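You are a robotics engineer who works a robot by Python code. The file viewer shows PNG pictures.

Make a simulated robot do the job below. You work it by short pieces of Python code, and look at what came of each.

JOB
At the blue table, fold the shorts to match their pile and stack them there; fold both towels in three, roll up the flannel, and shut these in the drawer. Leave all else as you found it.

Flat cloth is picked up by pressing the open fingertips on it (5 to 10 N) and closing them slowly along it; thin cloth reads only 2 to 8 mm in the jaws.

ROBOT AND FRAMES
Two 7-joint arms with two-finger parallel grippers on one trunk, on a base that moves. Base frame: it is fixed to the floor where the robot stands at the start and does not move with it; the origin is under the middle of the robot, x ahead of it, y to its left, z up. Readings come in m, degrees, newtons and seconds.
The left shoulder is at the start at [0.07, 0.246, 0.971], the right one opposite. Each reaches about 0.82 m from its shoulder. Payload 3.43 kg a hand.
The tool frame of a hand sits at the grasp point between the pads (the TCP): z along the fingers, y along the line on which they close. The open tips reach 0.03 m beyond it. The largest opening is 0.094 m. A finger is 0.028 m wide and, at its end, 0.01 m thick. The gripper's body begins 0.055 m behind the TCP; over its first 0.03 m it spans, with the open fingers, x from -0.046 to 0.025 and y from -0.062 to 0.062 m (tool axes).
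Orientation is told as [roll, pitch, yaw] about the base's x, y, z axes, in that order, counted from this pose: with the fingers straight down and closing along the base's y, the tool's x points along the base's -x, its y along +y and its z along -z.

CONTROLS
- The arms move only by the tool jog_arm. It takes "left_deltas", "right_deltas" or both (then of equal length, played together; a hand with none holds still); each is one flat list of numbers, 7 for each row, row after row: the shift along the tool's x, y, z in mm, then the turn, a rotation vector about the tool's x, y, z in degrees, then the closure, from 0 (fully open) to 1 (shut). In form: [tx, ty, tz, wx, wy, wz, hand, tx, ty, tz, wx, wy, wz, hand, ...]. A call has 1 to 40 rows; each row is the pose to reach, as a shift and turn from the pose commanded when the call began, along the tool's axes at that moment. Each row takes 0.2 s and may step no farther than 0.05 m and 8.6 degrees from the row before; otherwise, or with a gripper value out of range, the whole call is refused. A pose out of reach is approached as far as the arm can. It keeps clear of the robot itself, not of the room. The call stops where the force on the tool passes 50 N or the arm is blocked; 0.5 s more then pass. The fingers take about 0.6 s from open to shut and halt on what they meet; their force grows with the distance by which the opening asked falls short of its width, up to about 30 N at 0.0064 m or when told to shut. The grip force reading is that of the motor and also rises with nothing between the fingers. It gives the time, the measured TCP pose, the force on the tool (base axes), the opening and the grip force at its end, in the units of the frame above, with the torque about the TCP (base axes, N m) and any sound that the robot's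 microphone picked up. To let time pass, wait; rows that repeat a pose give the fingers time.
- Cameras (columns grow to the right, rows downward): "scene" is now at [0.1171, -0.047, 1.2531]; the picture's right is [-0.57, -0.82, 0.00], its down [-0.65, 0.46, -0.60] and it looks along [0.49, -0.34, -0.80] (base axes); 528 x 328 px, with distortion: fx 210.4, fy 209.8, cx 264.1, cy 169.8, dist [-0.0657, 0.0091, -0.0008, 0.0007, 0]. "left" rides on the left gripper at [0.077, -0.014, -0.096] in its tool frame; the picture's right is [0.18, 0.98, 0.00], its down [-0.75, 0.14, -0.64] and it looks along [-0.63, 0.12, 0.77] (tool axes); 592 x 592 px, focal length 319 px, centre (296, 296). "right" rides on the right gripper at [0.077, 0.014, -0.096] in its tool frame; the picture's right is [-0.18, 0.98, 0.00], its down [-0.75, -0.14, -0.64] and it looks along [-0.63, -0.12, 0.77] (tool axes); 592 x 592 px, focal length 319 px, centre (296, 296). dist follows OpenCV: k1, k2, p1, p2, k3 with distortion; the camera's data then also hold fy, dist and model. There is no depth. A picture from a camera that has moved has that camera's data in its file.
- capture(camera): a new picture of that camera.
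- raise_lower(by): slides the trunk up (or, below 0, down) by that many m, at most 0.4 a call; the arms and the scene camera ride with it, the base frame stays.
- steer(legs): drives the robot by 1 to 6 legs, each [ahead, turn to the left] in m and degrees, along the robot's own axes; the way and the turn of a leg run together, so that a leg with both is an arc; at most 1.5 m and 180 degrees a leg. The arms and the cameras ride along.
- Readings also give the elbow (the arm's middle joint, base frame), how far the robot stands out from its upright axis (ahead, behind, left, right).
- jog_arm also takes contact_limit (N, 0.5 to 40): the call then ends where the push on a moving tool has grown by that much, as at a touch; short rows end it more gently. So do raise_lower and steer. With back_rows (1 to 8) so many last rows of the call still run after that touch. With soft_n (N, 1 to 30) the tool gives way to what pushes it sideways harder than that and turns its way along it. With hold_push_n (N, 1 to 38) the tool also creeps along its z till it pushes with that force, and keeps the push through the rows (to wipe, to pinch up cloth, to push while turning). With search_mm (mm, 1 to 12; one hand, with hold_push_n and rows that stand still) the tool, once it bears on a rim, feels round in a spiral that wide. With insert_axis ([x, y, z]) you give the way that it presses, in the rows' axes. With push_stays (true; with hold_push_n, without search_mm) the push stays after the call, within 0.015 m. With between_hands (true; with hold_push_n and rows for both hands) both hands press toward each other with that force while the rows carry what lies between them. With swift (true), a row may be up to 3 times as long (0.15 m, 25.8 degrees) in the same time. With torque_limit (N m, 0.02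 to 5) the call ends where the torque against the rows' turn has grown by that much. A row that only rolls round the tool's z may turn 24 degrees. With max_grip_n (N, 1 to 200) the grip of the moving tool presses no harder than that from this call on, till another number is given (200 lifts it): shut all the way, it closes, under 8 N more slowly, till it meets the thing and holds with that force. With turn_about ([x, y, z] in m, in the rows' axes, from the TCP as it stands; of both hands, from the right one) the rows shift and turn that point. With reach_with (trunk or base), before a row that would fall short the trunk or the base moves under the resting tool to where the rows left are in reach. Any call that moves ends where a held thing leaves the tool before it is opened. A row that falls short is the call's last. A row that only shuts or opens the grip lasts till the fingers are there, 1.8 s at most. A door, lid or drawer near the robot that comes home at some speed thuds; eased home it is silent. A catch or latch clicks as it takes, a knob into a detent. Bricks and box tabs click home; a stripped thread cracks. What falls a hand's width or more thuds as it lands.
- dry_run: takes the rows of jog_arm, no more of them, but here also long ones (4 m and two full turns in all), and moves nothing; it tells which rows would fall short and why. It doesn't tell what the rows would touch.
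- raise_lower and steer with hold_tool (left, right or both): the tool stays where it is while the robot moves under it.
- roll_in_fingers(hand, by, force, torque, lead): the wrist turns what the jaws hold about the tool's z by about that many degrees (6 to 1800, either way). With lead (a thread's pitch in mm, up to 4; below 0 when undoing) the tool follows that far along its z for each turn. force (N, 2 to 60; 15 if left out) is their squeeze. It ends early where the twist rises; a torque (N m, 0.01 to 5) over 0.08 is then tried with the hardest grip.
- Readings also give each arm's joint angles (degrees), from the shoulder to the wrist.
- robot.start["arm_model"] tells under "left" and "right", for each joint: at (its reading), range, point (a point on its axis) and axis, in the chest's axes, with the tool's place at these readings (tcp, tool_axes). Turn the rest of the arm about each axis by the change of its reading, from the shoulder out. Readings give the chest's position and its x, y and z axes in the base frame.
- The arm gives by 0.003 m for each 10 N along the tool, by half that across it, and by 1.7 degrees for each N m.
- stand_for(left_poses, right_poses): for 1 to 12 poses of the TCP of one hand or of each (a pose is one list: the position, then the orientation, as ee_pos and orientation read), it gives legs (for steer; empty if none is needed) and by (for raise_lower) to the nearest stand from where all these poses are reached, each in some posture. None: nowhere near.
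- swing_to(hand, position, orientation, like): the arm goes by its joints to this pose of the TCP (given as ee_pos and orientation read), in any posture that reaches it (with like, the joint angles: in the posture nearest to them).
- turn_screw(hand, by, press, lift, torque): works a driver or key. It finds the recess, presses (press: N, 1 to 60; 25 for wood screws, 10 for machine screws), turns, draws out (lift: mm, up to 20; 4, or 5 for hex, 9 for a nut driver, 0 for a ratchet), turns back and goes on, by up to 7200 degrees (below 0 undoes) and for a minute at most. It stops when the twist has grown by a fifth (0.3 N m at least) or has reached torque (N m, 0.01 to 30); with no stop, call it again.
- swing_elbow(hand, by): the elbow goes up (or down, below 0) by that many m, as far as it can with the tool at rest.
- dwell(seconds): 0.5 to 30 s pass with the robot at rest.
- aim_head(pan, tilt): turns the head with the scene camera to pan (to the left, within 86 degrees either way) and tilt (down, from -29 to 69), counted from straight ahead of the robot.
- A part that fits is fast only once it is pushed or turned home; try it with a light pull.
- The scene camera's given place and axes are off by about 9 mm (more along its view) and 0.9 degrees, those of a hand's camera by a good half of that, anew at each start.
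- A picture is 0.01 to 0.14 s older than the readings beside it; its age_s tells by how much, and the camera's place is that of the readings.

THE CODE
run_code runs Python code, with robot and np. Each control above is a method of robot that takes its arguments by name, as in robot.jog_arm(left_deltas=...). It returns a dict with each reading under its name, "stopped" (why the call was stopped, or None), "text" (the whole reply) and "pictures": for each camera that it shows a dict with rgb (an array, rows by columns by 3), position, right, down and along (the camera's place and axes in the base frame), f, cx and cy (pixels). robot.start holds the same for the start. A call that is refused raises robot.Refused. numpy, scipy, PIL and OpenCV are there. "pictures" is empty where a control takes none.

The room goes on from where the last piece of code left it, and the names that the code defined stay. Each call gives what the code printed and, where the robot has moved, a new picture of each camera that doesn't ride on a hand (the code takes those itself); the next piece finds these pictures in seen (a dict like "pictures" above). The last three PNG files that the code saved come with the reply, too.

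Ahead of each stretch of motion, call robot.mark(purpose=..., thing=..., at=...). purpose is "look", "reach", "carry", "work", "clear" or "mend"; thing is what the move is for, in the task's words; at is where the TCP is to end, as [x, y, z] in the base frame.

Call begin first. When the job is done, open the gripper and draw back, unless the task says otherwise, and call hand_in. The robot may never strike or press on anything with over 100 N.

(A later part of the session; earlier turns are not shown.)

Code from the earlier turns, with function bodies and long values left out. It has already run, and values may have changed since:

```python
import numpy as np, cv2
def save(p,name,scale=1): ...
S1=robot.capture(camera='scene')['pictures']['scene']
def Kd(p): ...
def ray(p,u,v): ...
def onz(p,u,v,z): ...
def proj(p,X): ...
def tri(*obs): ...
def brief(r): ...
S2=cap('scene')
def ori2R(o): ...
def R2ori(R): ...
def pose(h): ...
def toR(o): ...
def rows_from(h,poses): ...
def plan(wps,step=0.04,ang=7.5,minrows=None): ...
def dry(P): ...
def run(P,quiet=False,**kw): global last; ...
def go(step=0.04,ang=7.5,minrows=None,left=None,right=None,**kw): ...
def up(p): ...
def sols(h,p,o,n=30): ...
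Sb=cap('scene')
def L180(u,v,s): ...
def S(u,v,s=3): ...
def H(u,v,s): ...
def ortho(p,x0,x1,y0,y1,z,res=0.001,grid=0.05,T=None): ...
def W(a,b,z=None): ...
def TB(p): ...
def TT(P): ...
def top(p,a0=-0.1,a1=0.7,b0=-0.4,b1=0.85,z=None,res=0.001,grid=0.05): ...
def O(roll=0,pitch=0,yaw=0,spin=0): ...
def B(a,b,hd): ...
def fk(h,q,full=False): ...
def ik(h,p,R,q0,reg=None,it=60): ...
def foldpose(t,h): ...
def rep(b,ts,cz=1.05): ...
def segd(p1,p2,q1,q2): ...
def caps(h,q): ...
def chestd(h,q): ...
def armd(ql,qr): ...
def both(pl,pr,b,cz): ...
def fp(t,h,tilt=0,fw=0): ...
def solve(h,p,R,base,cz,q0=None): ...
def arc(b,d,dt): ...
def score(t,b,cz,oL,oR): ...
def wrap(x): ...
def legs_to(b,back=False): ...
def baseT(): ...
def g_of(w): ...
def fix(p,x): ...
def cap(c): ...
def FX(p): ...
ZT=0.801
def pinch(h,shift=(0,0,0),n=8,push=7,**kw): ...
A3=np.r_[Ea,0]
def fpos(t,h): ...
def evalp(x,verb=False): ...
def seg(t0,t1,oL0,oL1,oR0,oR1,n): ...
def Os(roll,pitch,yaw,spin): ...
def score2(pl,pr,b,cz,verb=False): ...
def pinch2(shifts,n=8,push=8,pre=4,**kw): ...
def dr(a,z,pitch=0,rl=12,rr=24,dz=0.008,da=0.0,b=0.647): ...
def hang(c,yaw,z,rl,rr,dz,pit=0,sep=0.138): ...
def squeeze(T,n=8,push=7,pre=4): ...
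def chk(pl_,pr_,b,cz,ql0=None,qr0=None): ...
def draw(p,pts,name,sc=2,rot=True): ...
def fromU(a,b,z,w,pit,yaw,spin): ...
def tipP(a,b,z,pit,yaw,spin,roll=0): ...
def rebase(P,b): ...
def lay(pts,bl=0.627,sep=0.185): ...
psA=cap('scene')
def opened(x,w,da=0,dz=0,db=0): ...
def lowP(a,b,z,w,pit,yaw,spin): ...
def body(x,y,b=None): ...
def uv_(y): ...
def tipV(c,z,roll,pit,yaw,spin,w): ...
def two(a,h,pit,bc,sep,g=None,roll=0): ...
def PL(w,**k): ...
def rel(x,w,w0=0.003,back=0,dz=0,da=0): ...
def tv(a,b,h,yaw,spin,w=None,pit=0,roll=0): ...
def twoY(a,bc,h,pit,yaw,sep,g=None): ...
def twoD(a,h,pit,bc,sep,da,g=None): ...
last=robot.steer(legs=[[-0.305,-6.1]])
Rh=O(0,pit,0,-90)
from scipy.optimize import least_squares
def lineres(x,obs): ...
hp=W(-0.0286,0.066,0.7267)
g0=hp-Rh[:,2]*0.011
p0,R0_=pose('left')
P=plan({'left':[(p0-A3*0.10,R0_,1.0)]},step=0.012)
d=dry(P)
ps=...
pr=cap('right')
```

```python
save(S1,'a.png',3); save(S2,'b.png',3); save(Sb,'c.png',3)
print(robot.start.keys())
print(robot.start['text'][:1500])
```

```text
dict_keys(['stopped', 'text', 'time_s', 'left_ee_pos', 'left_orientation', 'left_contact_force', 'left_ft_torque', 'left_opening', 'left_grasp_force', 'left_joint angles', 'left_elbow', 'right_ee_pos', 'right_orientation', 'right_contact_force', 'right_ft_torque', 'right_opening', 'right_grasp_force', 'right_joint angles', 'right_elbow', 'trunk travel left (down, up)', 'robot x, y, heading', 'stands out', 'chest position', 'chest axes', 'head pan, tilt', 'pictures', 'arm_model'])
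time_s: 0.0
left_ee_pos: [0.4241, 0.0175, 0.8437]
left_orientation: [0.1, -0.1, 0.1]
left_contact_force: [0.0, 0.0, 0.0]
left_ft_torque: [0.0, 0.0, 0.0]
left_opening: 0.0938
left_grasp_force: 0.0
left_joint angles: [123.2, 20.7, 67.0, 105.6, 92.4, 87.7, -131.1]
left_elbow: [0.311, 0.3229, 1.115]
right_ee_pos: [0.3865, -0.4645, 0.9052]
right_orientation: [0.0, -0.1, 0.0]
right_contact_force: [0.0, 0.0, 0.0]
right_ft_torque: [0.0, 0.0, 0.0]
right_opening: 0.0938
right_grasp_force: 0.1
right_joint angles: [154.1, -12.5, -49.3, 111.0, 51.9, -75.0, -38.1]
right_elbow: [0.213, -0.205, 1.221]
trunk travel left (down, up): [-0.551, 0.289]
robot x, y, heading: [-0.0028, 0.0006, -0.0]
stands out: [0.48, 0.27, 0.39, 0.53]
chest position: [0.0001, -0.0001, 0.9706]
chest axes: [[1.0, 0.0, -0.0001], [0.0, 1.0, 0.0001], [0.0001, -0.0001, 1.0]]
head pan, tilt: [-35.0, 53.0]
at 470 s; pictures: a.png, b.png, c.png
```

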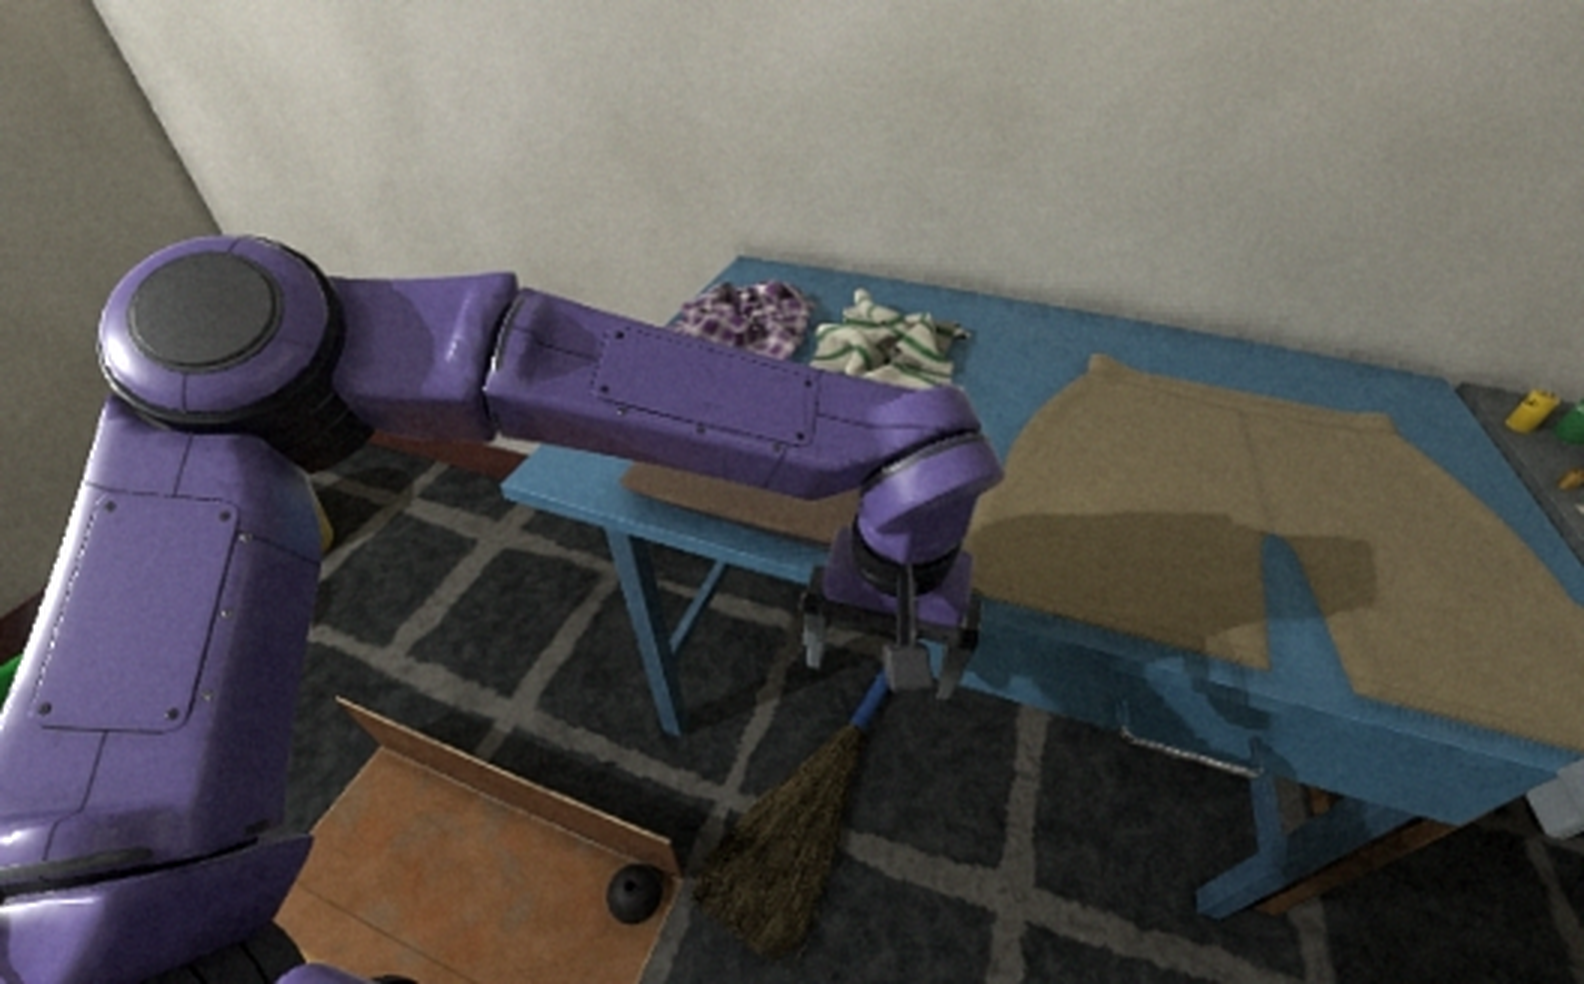

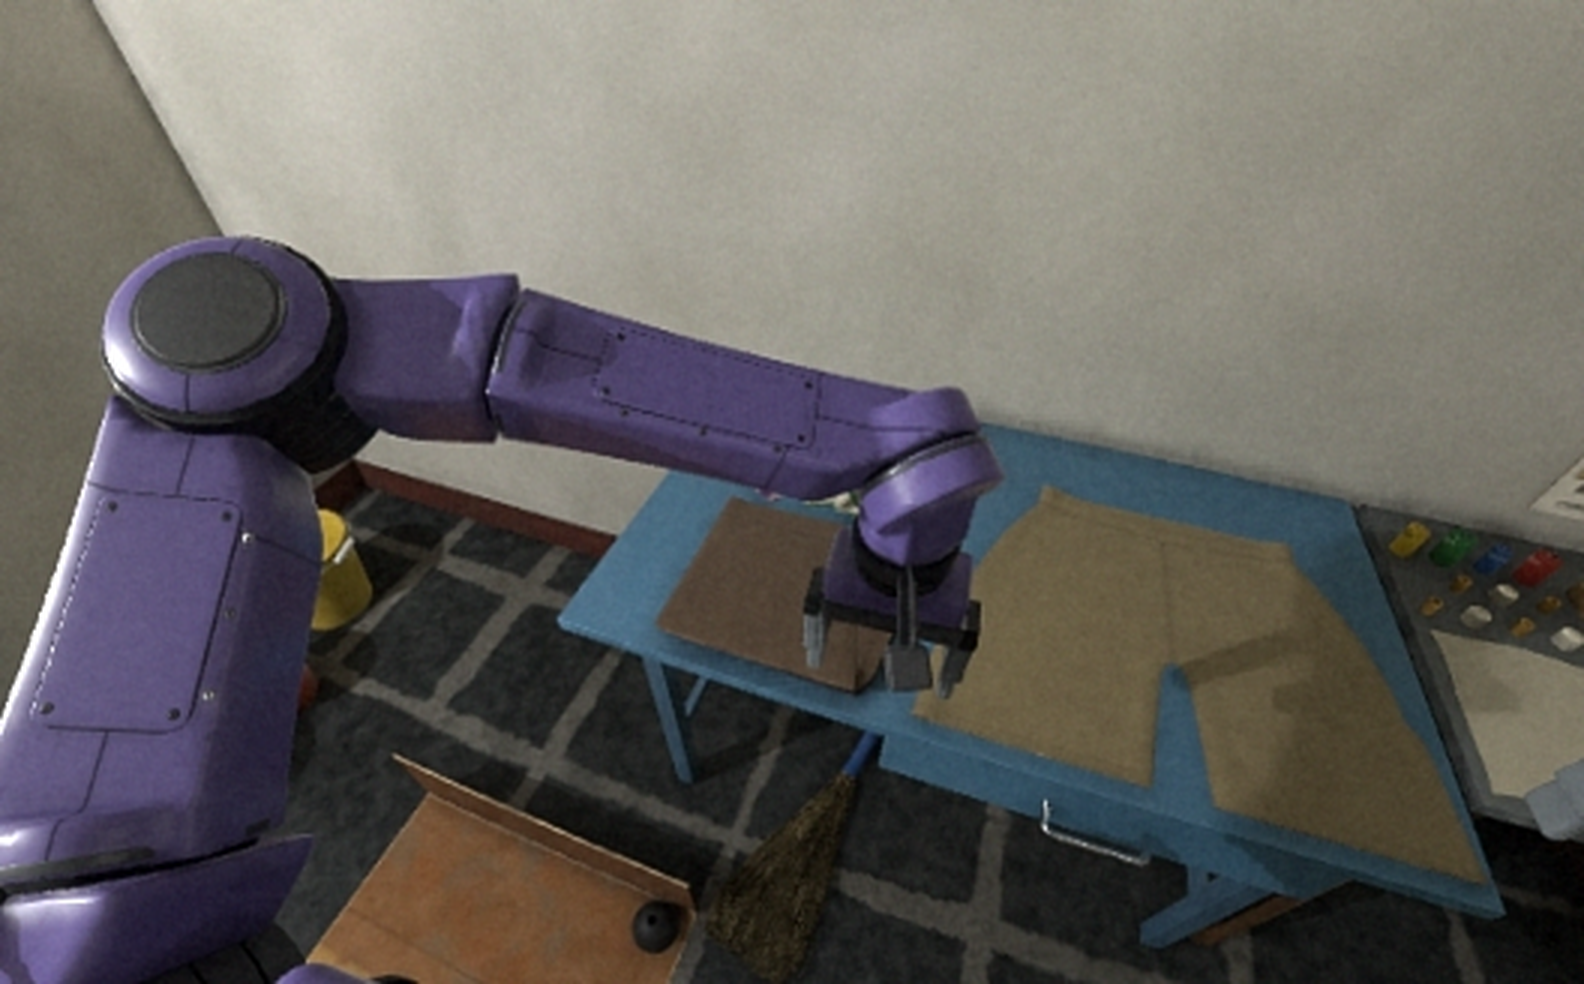

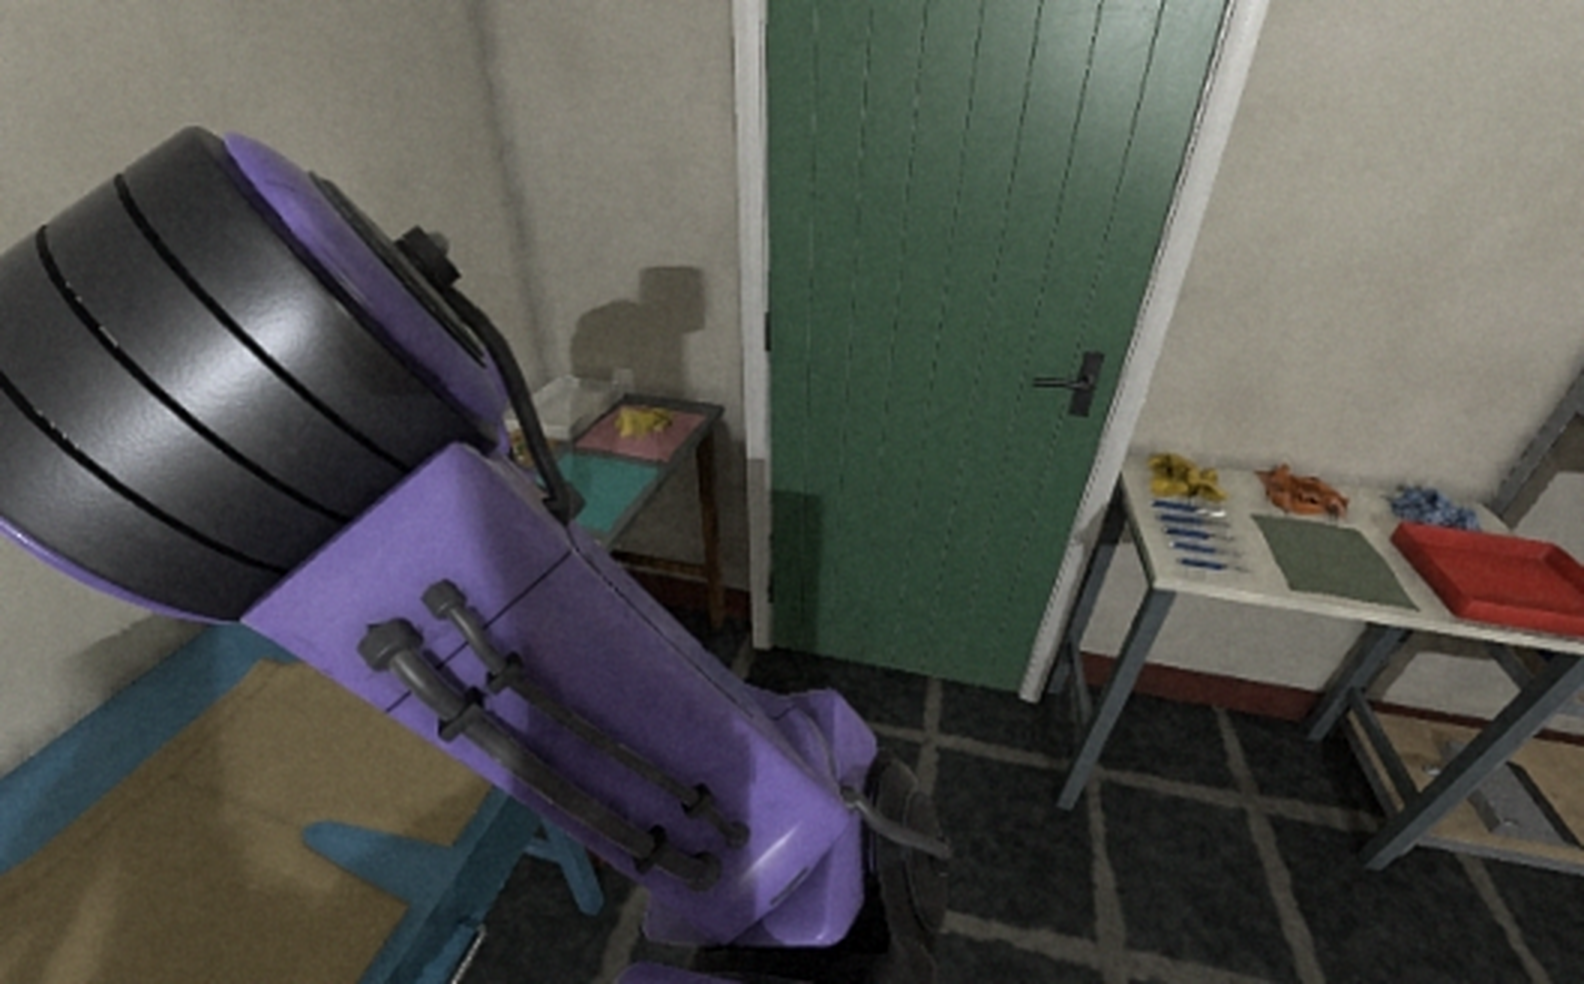

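```python
robot.mark(purpose='reach',thing='folded purple towel',at=[float(x) for x in W(0.01,0.15,0.83)])
p0,R0_=pose('left')
def U2(a,z,w,pit,bc,sep): return fromU(a,bc+sep/2,z,w,pit,0,-90),fromU(a,bc-sep/2,z,w,pit,0,90)
bc=0.15; sep=0.222
g1=U2(0.03,0.89,0.088,-36,bc,sep); g2=U2(0.064,0.835,0.088,-35,bc,sep)
pr0_,Rr0=pose('right')
L=[(p0+A3*0.003,R0_,g_of(0.036)),(p0-R0_[:,2]*0.034,R0_,g_of(0.036)),(W(-0.385,0.10,0.83),O(0,-50,0,-90),g_of(0.05)),(W(-0.25,0.19,0.90),O(0,-40,0,-90),g_of(0.07)),g1[0],g2[0]]
Rr=[(pr0_,Rr0,None),(pr0_,Rr0,None),(W(-0.15,-0.17,0.895),O(0,-38,0,90),None),(W(-0.11,-0.07,0.90),O(0,-36,0,90),g_of(0.07)),g1[1],g2[1]]
P=plan({'left':L,'right':Rr},step=[0.02,0.017,0.035,0.045,0.045,0.025],ang=8,minrows=[2,2,2,2,2,2])
d=dry(P); print(d['text'][:400])
if 'short' not in d['text']:
    r=run(P)
    pl=cap('left'); pr=cap('right'); ps=cap('scene')
    save(np.hstack([up(pl),up(pr)]),'h.png',1.4)
```

```text
DRY 21 rows: left hand would fall short: row 8, 9, 10, 11, 12, 13, 14, 15, 16, 17, 18, 19, 20, 21 (row 8: the arm would meet the robot's body; short by 0.012 m and 2.0 degrees; another posture of the arm reaches the last pose; with reach_with the robot looks for a place from which the rows are in reach)
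left hand would fall short: row 8, 9, 10, 11, 12, 13, 14, 15, 16, 17, 18, 19, 20, 21 (row 8: the arm would meet the robot's body; short by 0.012 m and 2.0 degrees; another posture of the arm reaches the last pose; with reach_with the robot looks for a place from which the rows are in reach)
at 470 s; pictures: scene
```

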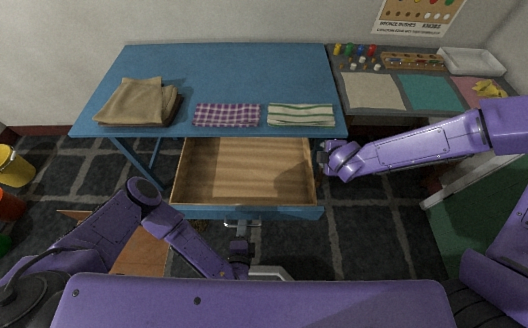

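```python
found=False
for (b1,z1,p1),(b2,z2,p2) in [((0.17,0.765,-55),(0.24,0.85,-38)),((0.20,0.76,-50),(0.28,0.85,-30)),((0.14,0.765,-45),(0.2,0.85,-25))]:
    L=[(p0+A3*0.003,R0_,g_of(0.036)),(p0-R0_[:,2]*0.034,R0_,g_of(0.036)),(W(-0.378,b1,z1),O(0,p1,0,-90),g_of(0.04)),(W(-0.35,b2,z2),O(0,p2,0,-90),g_of(0.05)),(W(-0.20,0.26,0.90),O(0,-35,0,-90),g_of(0.07)),g1[0],g2[0]]
    Rr=[(pr0_,Rr0,None),(pr0_,Rr0,None),(pr0_,Rr0,None),(W(-0.15,-0.16,0.895),O(0,-38,0,90),None),(W(-0.11,-0.07,0.90),O(0,-36,0,90),g_of(0.07)),g1[1],g2[1]]
    P=plan({'left':L,'right':Rr},step=[0.02,0.017,0.04,0.04,0.045,0.045,0.025],ang=8,minrows=2)
    d=dry(P); print(d['text'][:200])
    if 'short' not in d['text']: found=True; break
if found:
    r=run(P)
    pl=cap('left'); pr=cap('right'); ps=cap('scene')
    save(np.hstack([up(pl),up(pr)]),'h.png',1.4)
```

```text
DRY 22 rows: left hand would fall short: row 9, 10, 11, 12, 13, 14, 15, 16, 17 (row 9: joint 4 at its end (1 is at the shoulder); short by 0.003 m and 0.0 degrees; another posture of the arm reaches the last pose; with reach_with the robot looks for a place from which the rows are in reach)
left hand would fall short: row 9, 10, 11, 12, 13, 14, 15, 16, 17 (row 9: joint 4 at its end (1 is at the shoulder); short by 0.003 m and 0.0 degrees; another posture of the arm reaches the last pose;
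DRY 24 rows: left hand would fall short: row 10, 11, 12, 13, 14, 15, 16, 17, 18 (row 10: joint 4 at its end (1 is at the shoulder); short by 0.005 m and 1.0 degrees; another posture of the arm reaches the last pose; with reach_with the robot looks for a place from which the rows are in reach)
left hand would fall short: row 10, 11, 12, 13, 14, 15, 16, 17, 18 (row 10: joint 4 at its end (1 is at the shoulder); short by 0.005 m and 1.0 degrees; another posture of the arm reaches the last pos
DRY 22 rows: left hand would fall short: row 9, 10, 11, 12, 13, 14, 15, 16 (row 9: joint 4 at its end (1 is at the shoulder); short by 0.008 m and 1.0 degrees; another posture of the arm reaches the last pose; with reach_with the robot looks for a place from which the rows are in reach)
left hand would fall short: row 9, 10, 11, 12, 13, 14, 15, 16 (row 9: joint 4 at its end (1 is at the shoulder); short by 0.008 m and 1.0 degrees; another posture of the arm reaches the last pose; wit
at 470 s; pictures: scene
```

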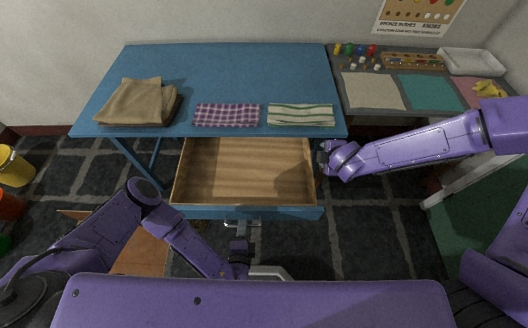

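```python
found=False
for (b1,z1,p1),(a2,b2,z2,p2) in [((0.09,0.77,-38),(-0.35,0.12,0.83,-12)),((0.12,0.765,-30),(-0.35,0.15,0.828,0)),((0.07,0.765,-35),(-0.35,0.07,0.828,-5))]:
    L=[(p0+A3*0.003,R0_,g_of(0.036)),(p0-R0_[:,2]*0.034,R0_,g_of(0.036)),(W(-0.38,b1,z1),O(0,p1,0,-90),g_of(0.036)),(W(a2,b2,z2),O(0,p2,0,-90),g_of(0.04)),(W(-0.19,0.21,0.875),O(0,-18,0,-90),g_of(0.07)),g1[0],g2[0]]
    Rr=[(pr0_,Rr0,None),(pr0_,Rr0,None),(pr0_,Rr0,None),(W(-0.15,-0.16,0.895),O(0,-38,0,90),None),(W(-0.11,-0.07,0.90),O(0,-36,0,90),g_of(0.07)),g1[1],g2[1]]
    P=plan({'left':L,'right':Rr},step=[0.02,0.017,0.04,0.04,0.045,0.045,0.025],ang=8.3,minrows=2)
    d=dry(P); print(d['text'][:200])
    if 'short' not in d['text']: found=True; break
if found:
    r=run(P)
    pl=cap('left'); pr=cap('right'); ps=cap('scene')
    save(np.hstack([up(pl),up(pr)]),'h.png',1.4)
```

```text
DRY 25 rows: every row is in reach
every row is in reach
stopped None; time_s 475.9; 
left [0.513, -0.0773, 0.835] [34.8, 0.3, -94.4] F [-0.5, 3.9, 0.2] open 0.0881 grip 0.1 q [92.6, 42.1, 58.6, 82.3, -107.4, -44.1, -16.7]
right [0.5021, -0.3001, 0.8366] [-35.2, 0.2, 85.9] F [-0.3, -0.4, 0.6] open 0.0881 grip 0.0 q [93.2, -10.9, 45.3, 50.9, -83.1, -49.6, 0.1]
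base [-0.166, -0.2912, -4.6] chest [-0.1663, -0.2897, 1.1549] out [0.73, 0.27, 0.5, 0.31] head [0.0, 60.0]
EXTRA ["left joints allow a turn about the tool's z of: [240.0, -200.0]", "right joints allow a turn about the tool's z of: [170.0, -170.0]"]
at 476 s; pictures: scene, h.png
```

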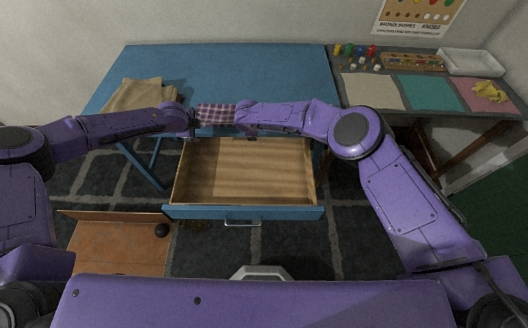

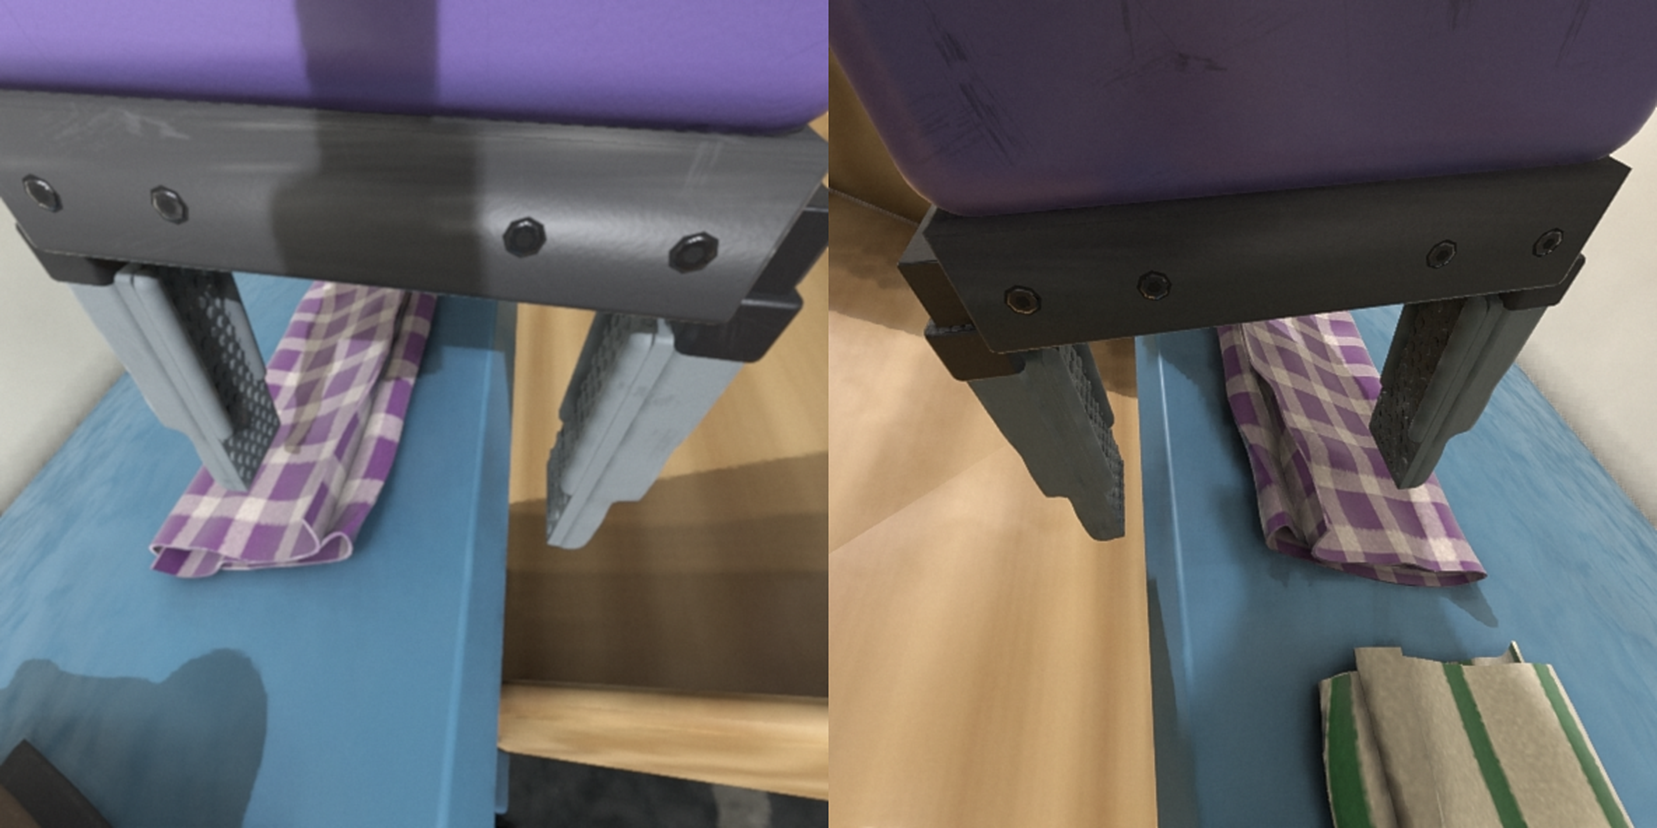

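```python
def edge_rows(bc,sep,zU,n=10):
    w=[]
    for k in range(1,n+1):
        t=k/n; ww=0.092+(0.005-0.092)*t; p=-30-20*t
        w.append(U2(-0.007+ww*np.cos(np.radians(p)),zU,ww,p,bc,sep))
    w[-1]=tuple((x[0],x[1],1.0) for x in w[-1])
    return w+[w[-1]]*2
F0={h:np.array(last[h+'_contact_force']) for h in ('left','right')}
w=[U2(0.072,0.822,0.092,-30,bc,sep),U2(0.0725,0.8048,0.092,-30,bc,sep)]
r=run(PL(w,step=[0.012,0.006],ang=5))
for h in F0: print(h,np.array(r[h+'_contact_force'])-F0[h])
pl=cap('left'); pr=cap('right')
save(np.hstack([up(pl),up(pr)]),'h.png',1.4)
```

```text
stopped None; time_s 477.3; 
left [0.528, -0.0816, 0.8083] [30.2, -0.2, -94.4] F [-0.4, 3.6, 0.6] open 0.0921 grip 0.1 q [89.2, 35.9, 58.8, 71.4, -95.3, -42.8, -27.5]
right [0.5109, -0.3024, 0.8078] [-29.9, -0.2, 85.5] F [-0.5, -1.7, 1.4] open 0.0921 grip 0.0 q [83.9, -14.1, 49.5, 34.6, -74.6, -52.5, -15.1]
base [-0.166, -0.2912, -4.6] chest [-0.1662, -0.2897, 1.155] out [0.74, 0.27, 0.47, 0.31] head [0.0, 60.0]
EXTRA ["left joints allow a turn about the tool's z of: [140.0, -200.0]", "right joints allow a turn about the tool's z of: [190.0, -150.0]"]
left [ 0.1 -0.3  0.4]
right [-0.2 -1.3  0.8]
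at 477 s; pictures: scene, h.png
```

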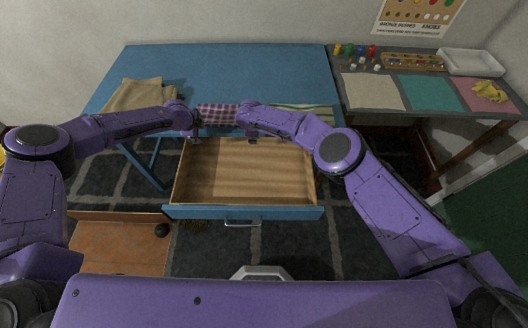

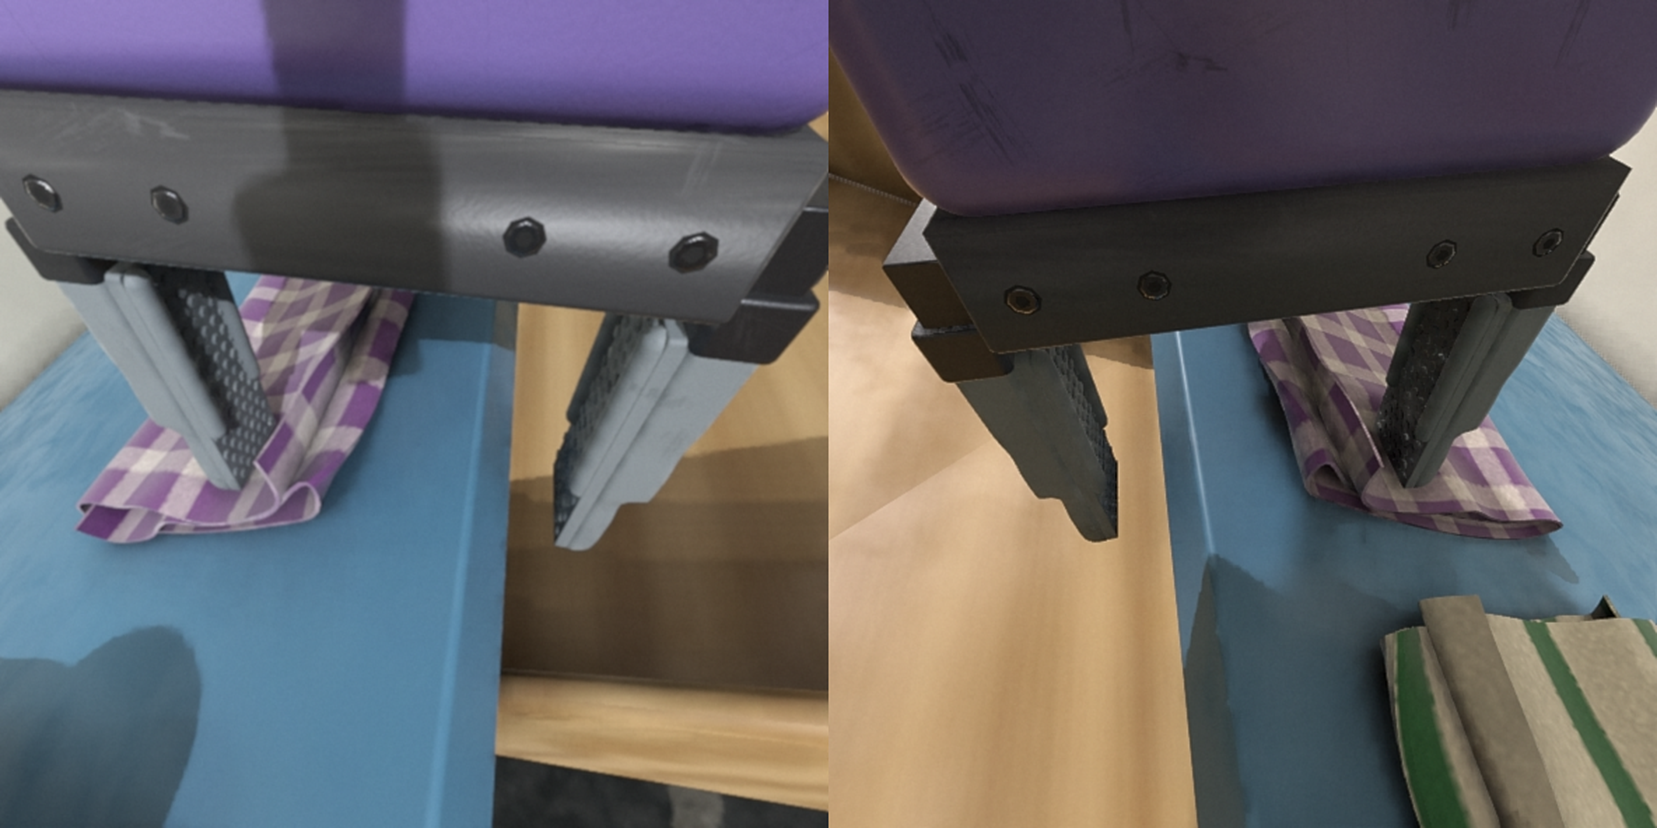

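```python
w=[U2(0.0725,0.803,0.092,-30,bc,sep)]*2+edge_rows(bc,sep,0.803)
P=PL(w,step=0.03,ang=6); d=dry(P); print(d['text'][:200])
if 'short' not in d['text']:
    r=run(P)
    pl=cap('left'); pr=cap('right')
    save(np.hstack([up(pl),up(pr)]),'h.png',1.4)
```

```text
DRY 14 rows: every row is in reach
every row is in reach
stopped None; time_s 480.3; 
left [0.4808, -0.0776, 0.8208] [50.0, 0.3, -94.4] F [0.4, 5.1, 2.2] open 0.0075 grip 7.7 q [84.5, 50.2, 61.9, 95.4, -149.4, -46.1, 15.2]
right [0.4639, -0.299, 0.821] [-50.3, 0.1, 85.8] F [0.6, -1.4, 2.5] open 0.0078 grip 6.9 q [98.1, -12.5, 36.2, 70.0, -114.7, -52.4, 43.3]
base [-0.1661, -0.2912, -4.6] chest [-0.1668, -0.2897, 1.1555] out [0.66, 0.27, 0.53, 0.31] head [0.0, 60.0]
EXTRA ['left_mean force: [0.76, 5.16, 2.74]', 'right_mean force: [0.71, -1.25, 3.09]', "left joints allow a turn about the tool's z of: [240.0, -200.0]", "right joints allow a turn about the tool's z of: [170.0, -80.0]"]
at 480 s; pictures: scene, h.png
```

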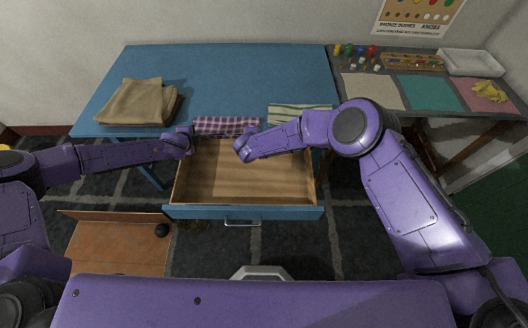

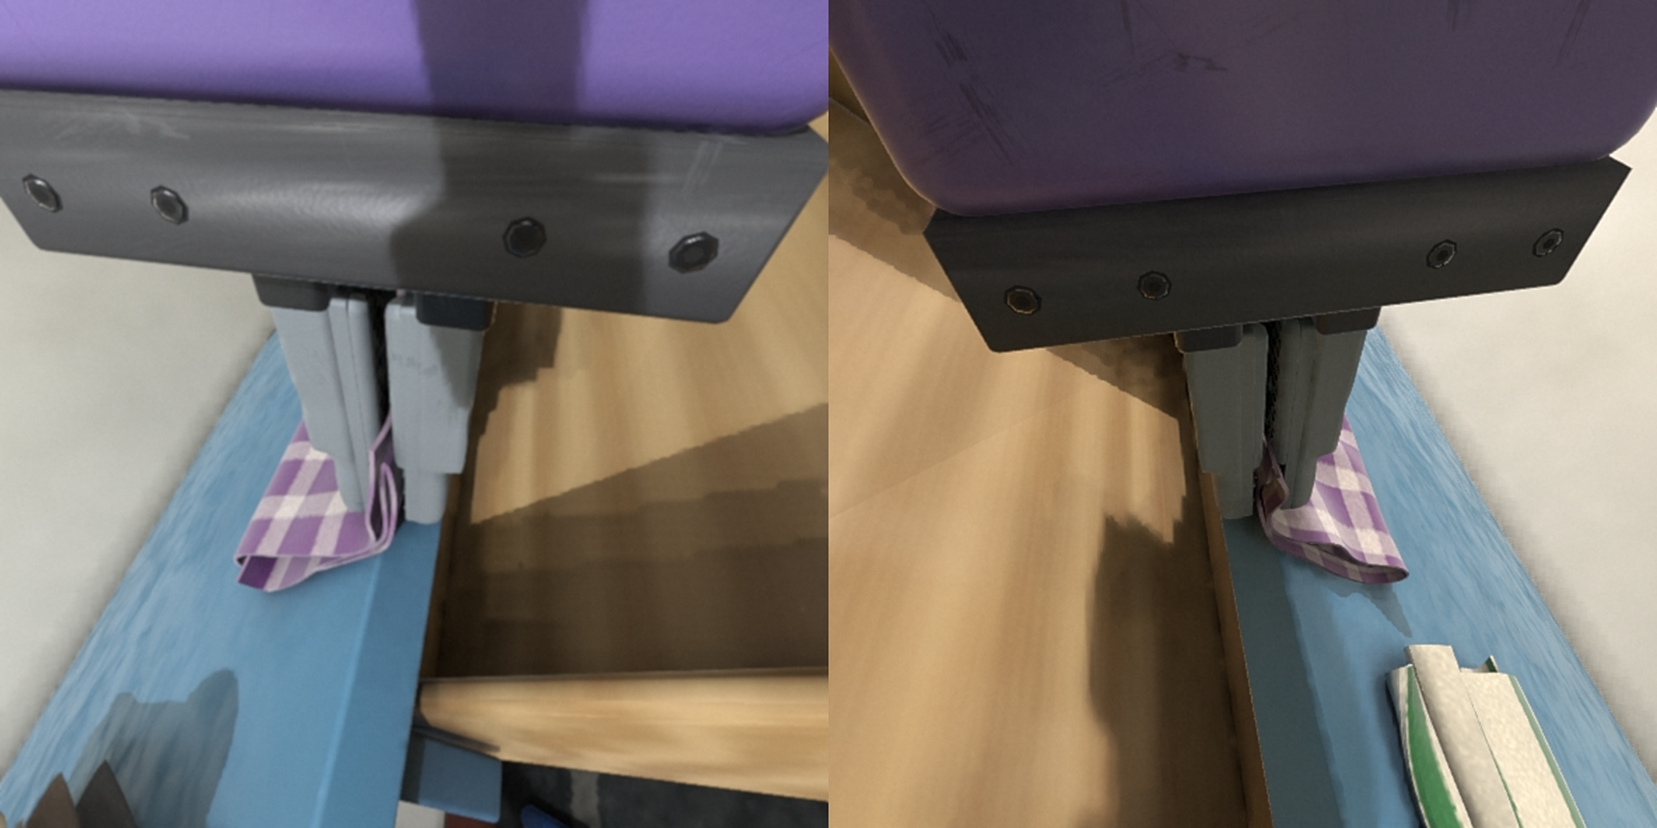

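```python
robot.mark(purpose='carry',thing='folded purple towel (into the drawer)',at=[float(x) for x in W(-0.14,0.069,0.725)])
def twoZ(a,z,pit,bc,sep,g=None): return two(a,z-ZT,pit,bc,sep,g)
BD=0.069
w=[twoZ(-0.007,0.83,-48,bc,sep),twoZ(-0.015,0.885,-42,bc,sep),twoZ(-0.045,0.90,-38,0.11,sep),twoZ(-0.055,0.86,-35,BD,sep),twoZ(-0.055,0.80,-35,BD,sep)]
P=PL(w,step=[0.015,0.025,0.025,0.025,0.025],ang=6); d=dry(P); print(d['text'][:200])
if 'short' not in d['text']:
    plA=pl
    r=run(P)
    pl=cap('left'); pr=cap('right'); ps=cap('scene')
    save(np.hstack([up(pl),up(pr)]),'h.png',1.4); save(ps,'s.png',3)
```

```text
DRY 14 rows: every row is in reach
every row is in reach
stopped None; time_s 483.6; 
left [0.4322, -0.155, 0.8241] [34.8, -0.3, -94.2] F [-0.1, 4.0, 0.0] open 0.0071 grip 6.6 q [92.5, 40.6, 58.2, 100.0, -119.5, -56.8, 10.0]
right [0.415, -0.3756, 0.8237] [-34.8, -0.1, 85.6] F [-0.7, -0.6, 1.0] open 0.0075 grip 7.2 q [107.2, 2.9, 37.7, 88.7, -104.6, -45.9, 29.2]
base [-0.166, -0.2912, -4.6] chest [-0.1661, -0.2896, 1.1544] out [0.62, 0.27, 0.5, 0.31] head [0.0, 60.0]
EXTRA ["left joints allow a turn about the tool's z of: [260.0, -180.0]", "right joints allow a turn about the tool's z of: [150.0, -210.0]"]
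at 484 s; pictures: scene, h.png, s.png
```

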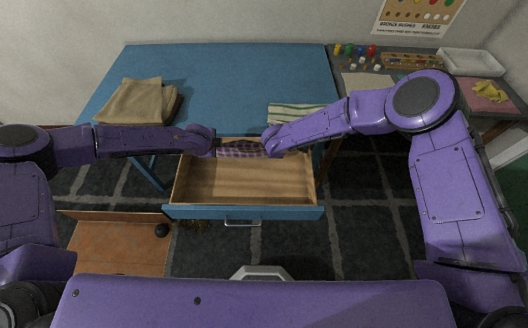

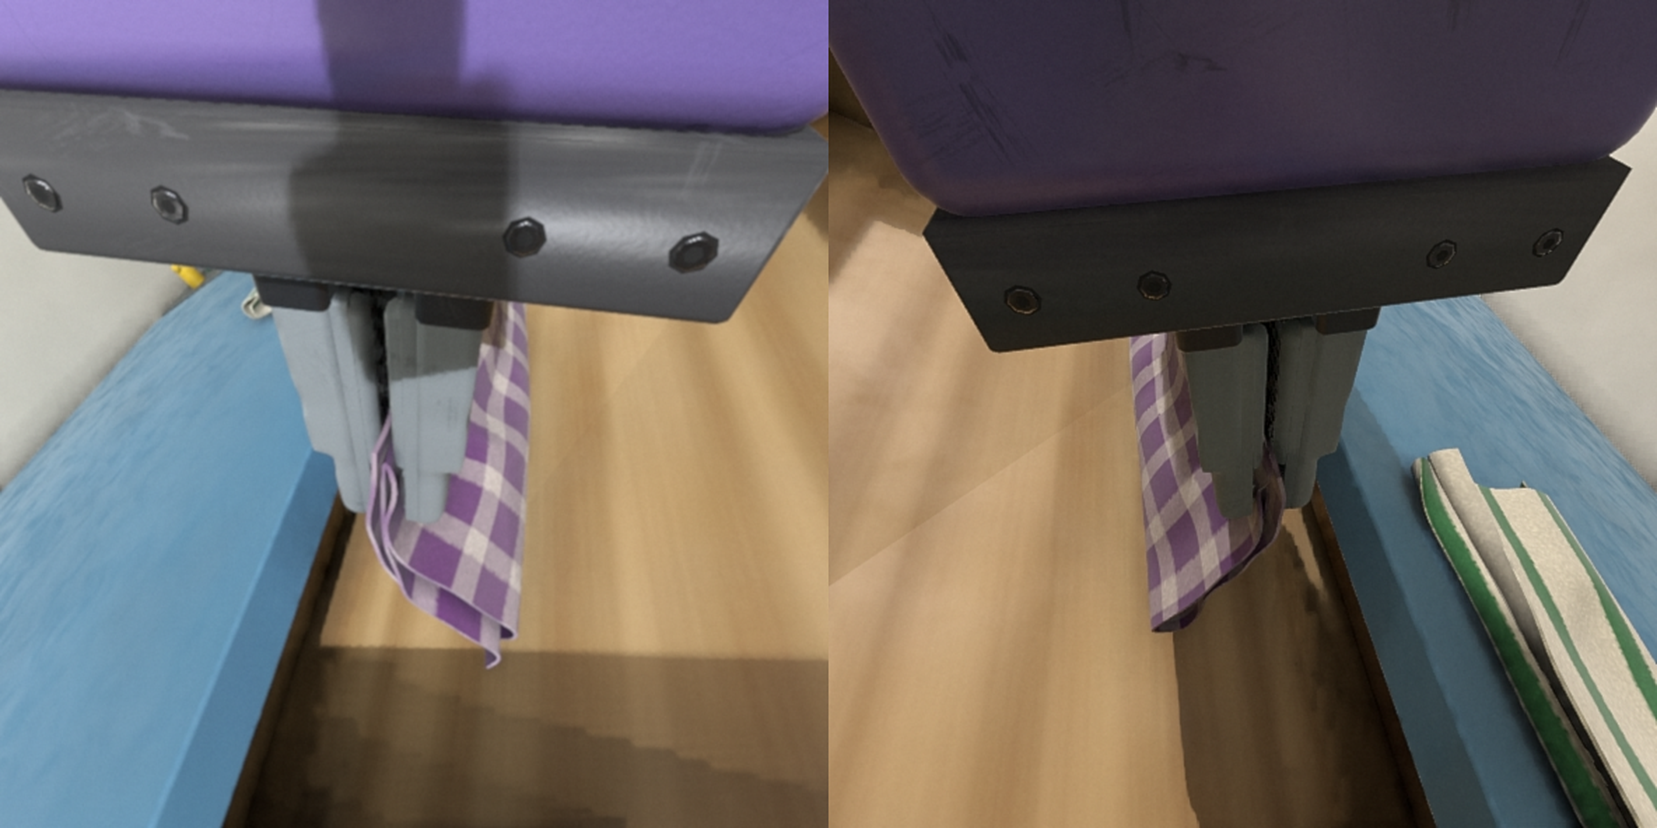

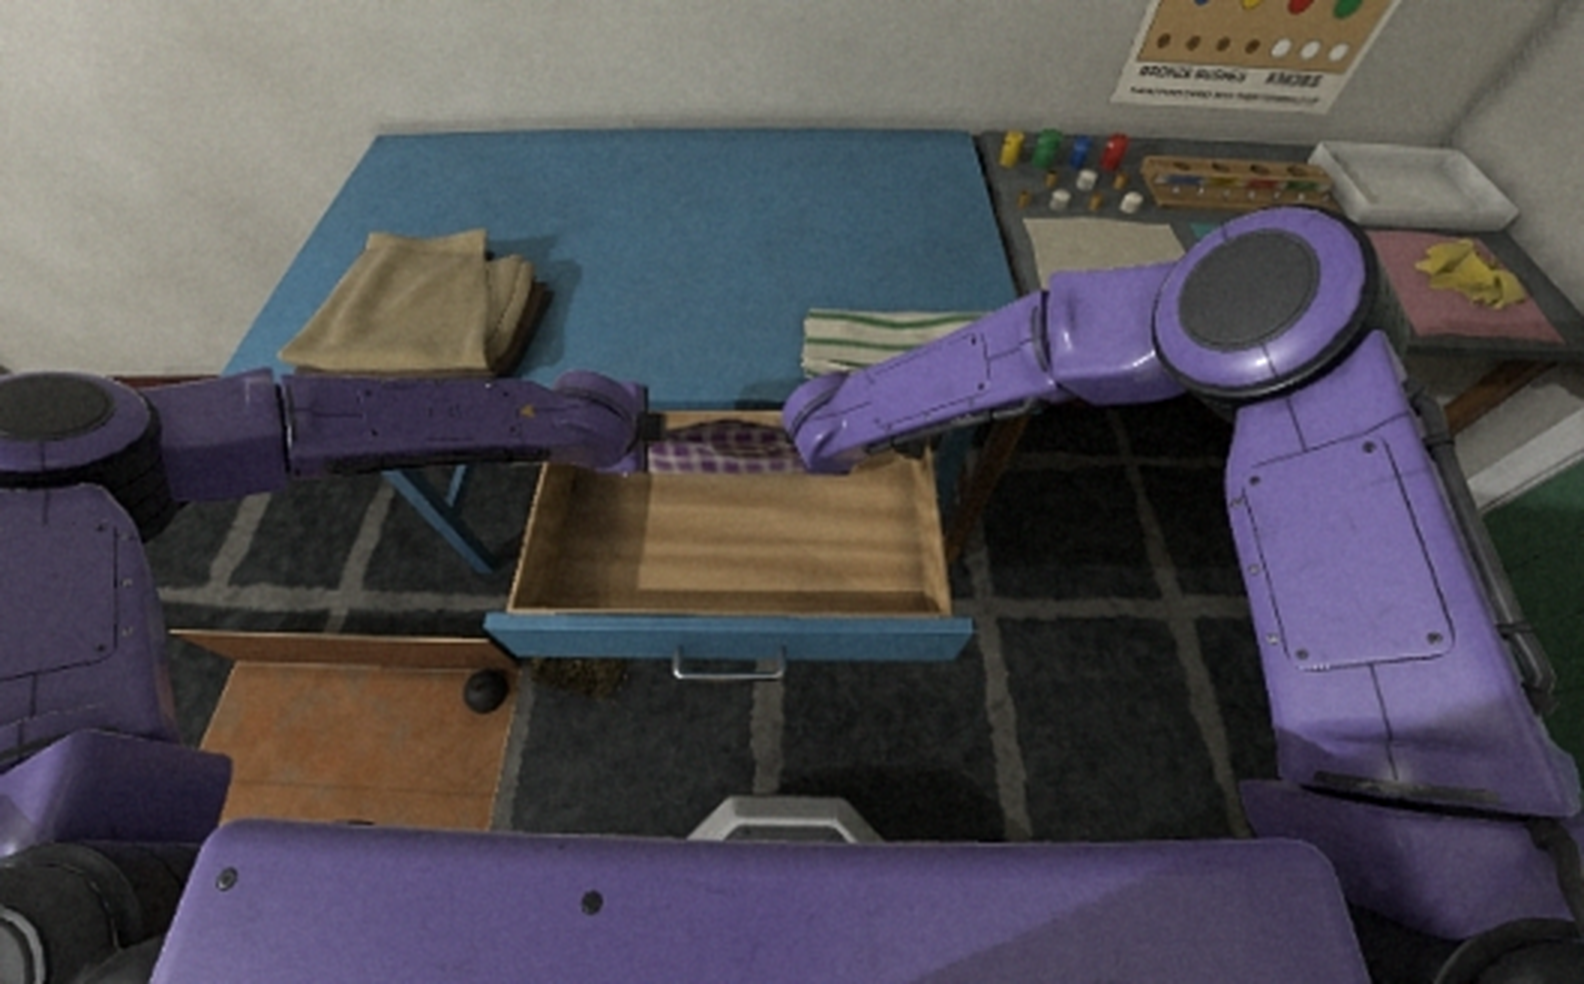

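```python
def lineresA(x,obs):
    out=[]
    for p,u,v in obs:
        o,w=ray(p,u,v); n=np.cross(w,A3); n/=np.linalg.norm(n); out.append(n@(W(0,x[0],x[1])-o))
    return out
obs=[(plA,*H(472,523,1.4)),(plA,*H(826,404,1.4)),(pl,*H(324,647,1.4)),(pl,*H(826,658,1.4)),(ps,*S(650,480)),(ps,*S(638,588))]
s=least_squares(lineresA,[0.19,0.685],args=(obs,)); print(s.x,s.fun.round(4))
print(TB(onz(ps,*S(512,611),0.772)),TB(onz(ps,*S(948,613),0.772)),TB(onz(ps,*S(730,617),0.777)))
X,e=tri((pl,*H(517,636,1.4)),(ps,*S(648,472))); print(TB(X),e)
```

```text
[0.1961 0.6847] [-0.0002 -0.0001  0.0016 -0.001   0.0028 -0.0031]
[-0.2846  0.308   0.772 ] [-0.278  -0.1791  0.772 ] [-0.2881  0.0619  0.777 ]
[-0.0514  0.197   0.7083] [0.000256194612549722, 0.0002561946125499731]
at 484 s; pictures: none, as the robot has not moved
```

```python
ZD=0.685
def lay_in(z0,a0=0.0):
    w=[twoZ(a+a0,z0+h,p,BD,sep) for a,h,p in [(-0.036,0.10,-35),(-0.046,0.086,-35),(-0.075,0.07,-35),(-0.104,0.043,-35),(-0.123,0.014,-35)]]
    x=w[-1]
    w2=[(rel(x[0],0.032,0.007),rel(x[1],0.032,0.007)),twoZ(-0.138+a0,z0+0.022,-18,BD,sep,g_of(0.032)),twoZ(-0.165+a0,z0+0.018,-4,BD,sep),twoZ(-0.19+a0,z0+0.018,0,BD,sep),twoZ(-0.185+a0,z0+0.06,0,BD,sep)]
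    return w,w2
w,w2=lay_in(ZD)
d=dry(PL(w+w2,step=0.016,ang=7)); print(d['text'][:200])
if 'short' not in d['text']:
    r=run(PL(w,step=0.016,ang=6))
    plB=cap('left'); prB=cap('right')
    if not r['stopped']:
        robot.mark(purpose='clear',thing='purple towel in the drawer',at=[float(x) for x in W(-0.185,BD,0.775)])
        r=run(PL(w2,step=[0.01,0.015,0.015,0.015,0.025],ang=8,minrows=2))
    pl=cap('left'); pr=cap('right'); ps=cap('scene')
    save(np.vstack([np.hstack([up(plB),up(prB)]),np.hstack([up(pl),up(pr)])]),'h.png',1.2)
```

```text
DRY 24 rows: every row is in reach
every row is in reach
stopped None; time_s 487.7; 
left [0.3643, -0.1497, 0.724] [34.9, 0.2, -94.7] F [-0.1, 3.8, 0.3] open 0.0071 grip 6.8 q [79.7, 40.6, 55.4, 102.3, -140.0, -57.9, 25.7]
right [0.3472, -0.3714, 0.7235] [-34.9, -0.1, 85.7] F [0.1, -0.7, 0.4] open 0.0075 grip 7.2 q [94.7, 0.8, 35.0, 91.0, -122.6, -52.7, 50.2]
base [-0.166, -0.2912, -4.6] chest [-0.1661, -0.2899, 1.1513] out [0.55, 0.27, 0.5, 0.31] head [0.0, 60.0]
EXTRA ["left joints allow a turn about the tool's z of: [280.0, -200.0]", "right joints allow a turn about the tool's z of: [190.0, -90.0]"]
stopped None; time_s 490.5; 
left [0.3193, -0.1455, 0.7743] [0.3, 0.0, -94.2] F [-0.4, 0.0, -0.4] open 0.0323 grip 0.1 q [92.6, 39.4, 55.2, 99.7, -76.1, -66.7, -10.4]
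right [0.302, -0.3674, 0.7747] [-0.2, 0.2, 85.3] F [0.1, -0.2, -0.7] open 0.0316 grip 0.0 q [99.6, 8.9, 45.7, 88.4, -61.2, -56.5, -4.3]
base [-0.166, -0.2912, -4.6] chest [-0.166, -0.2897, 1.1545] out [0.53, 0.27, 0.49, 0.34] head [0.0, 60.0]
EXTRA ["left joints allow a turn about the tool's z of: [160.0, -270.0]", "right joints allow a turn about the tool's z of: [210.0, -170.0]"]
at 491 s; pictures: scene, h.png
```

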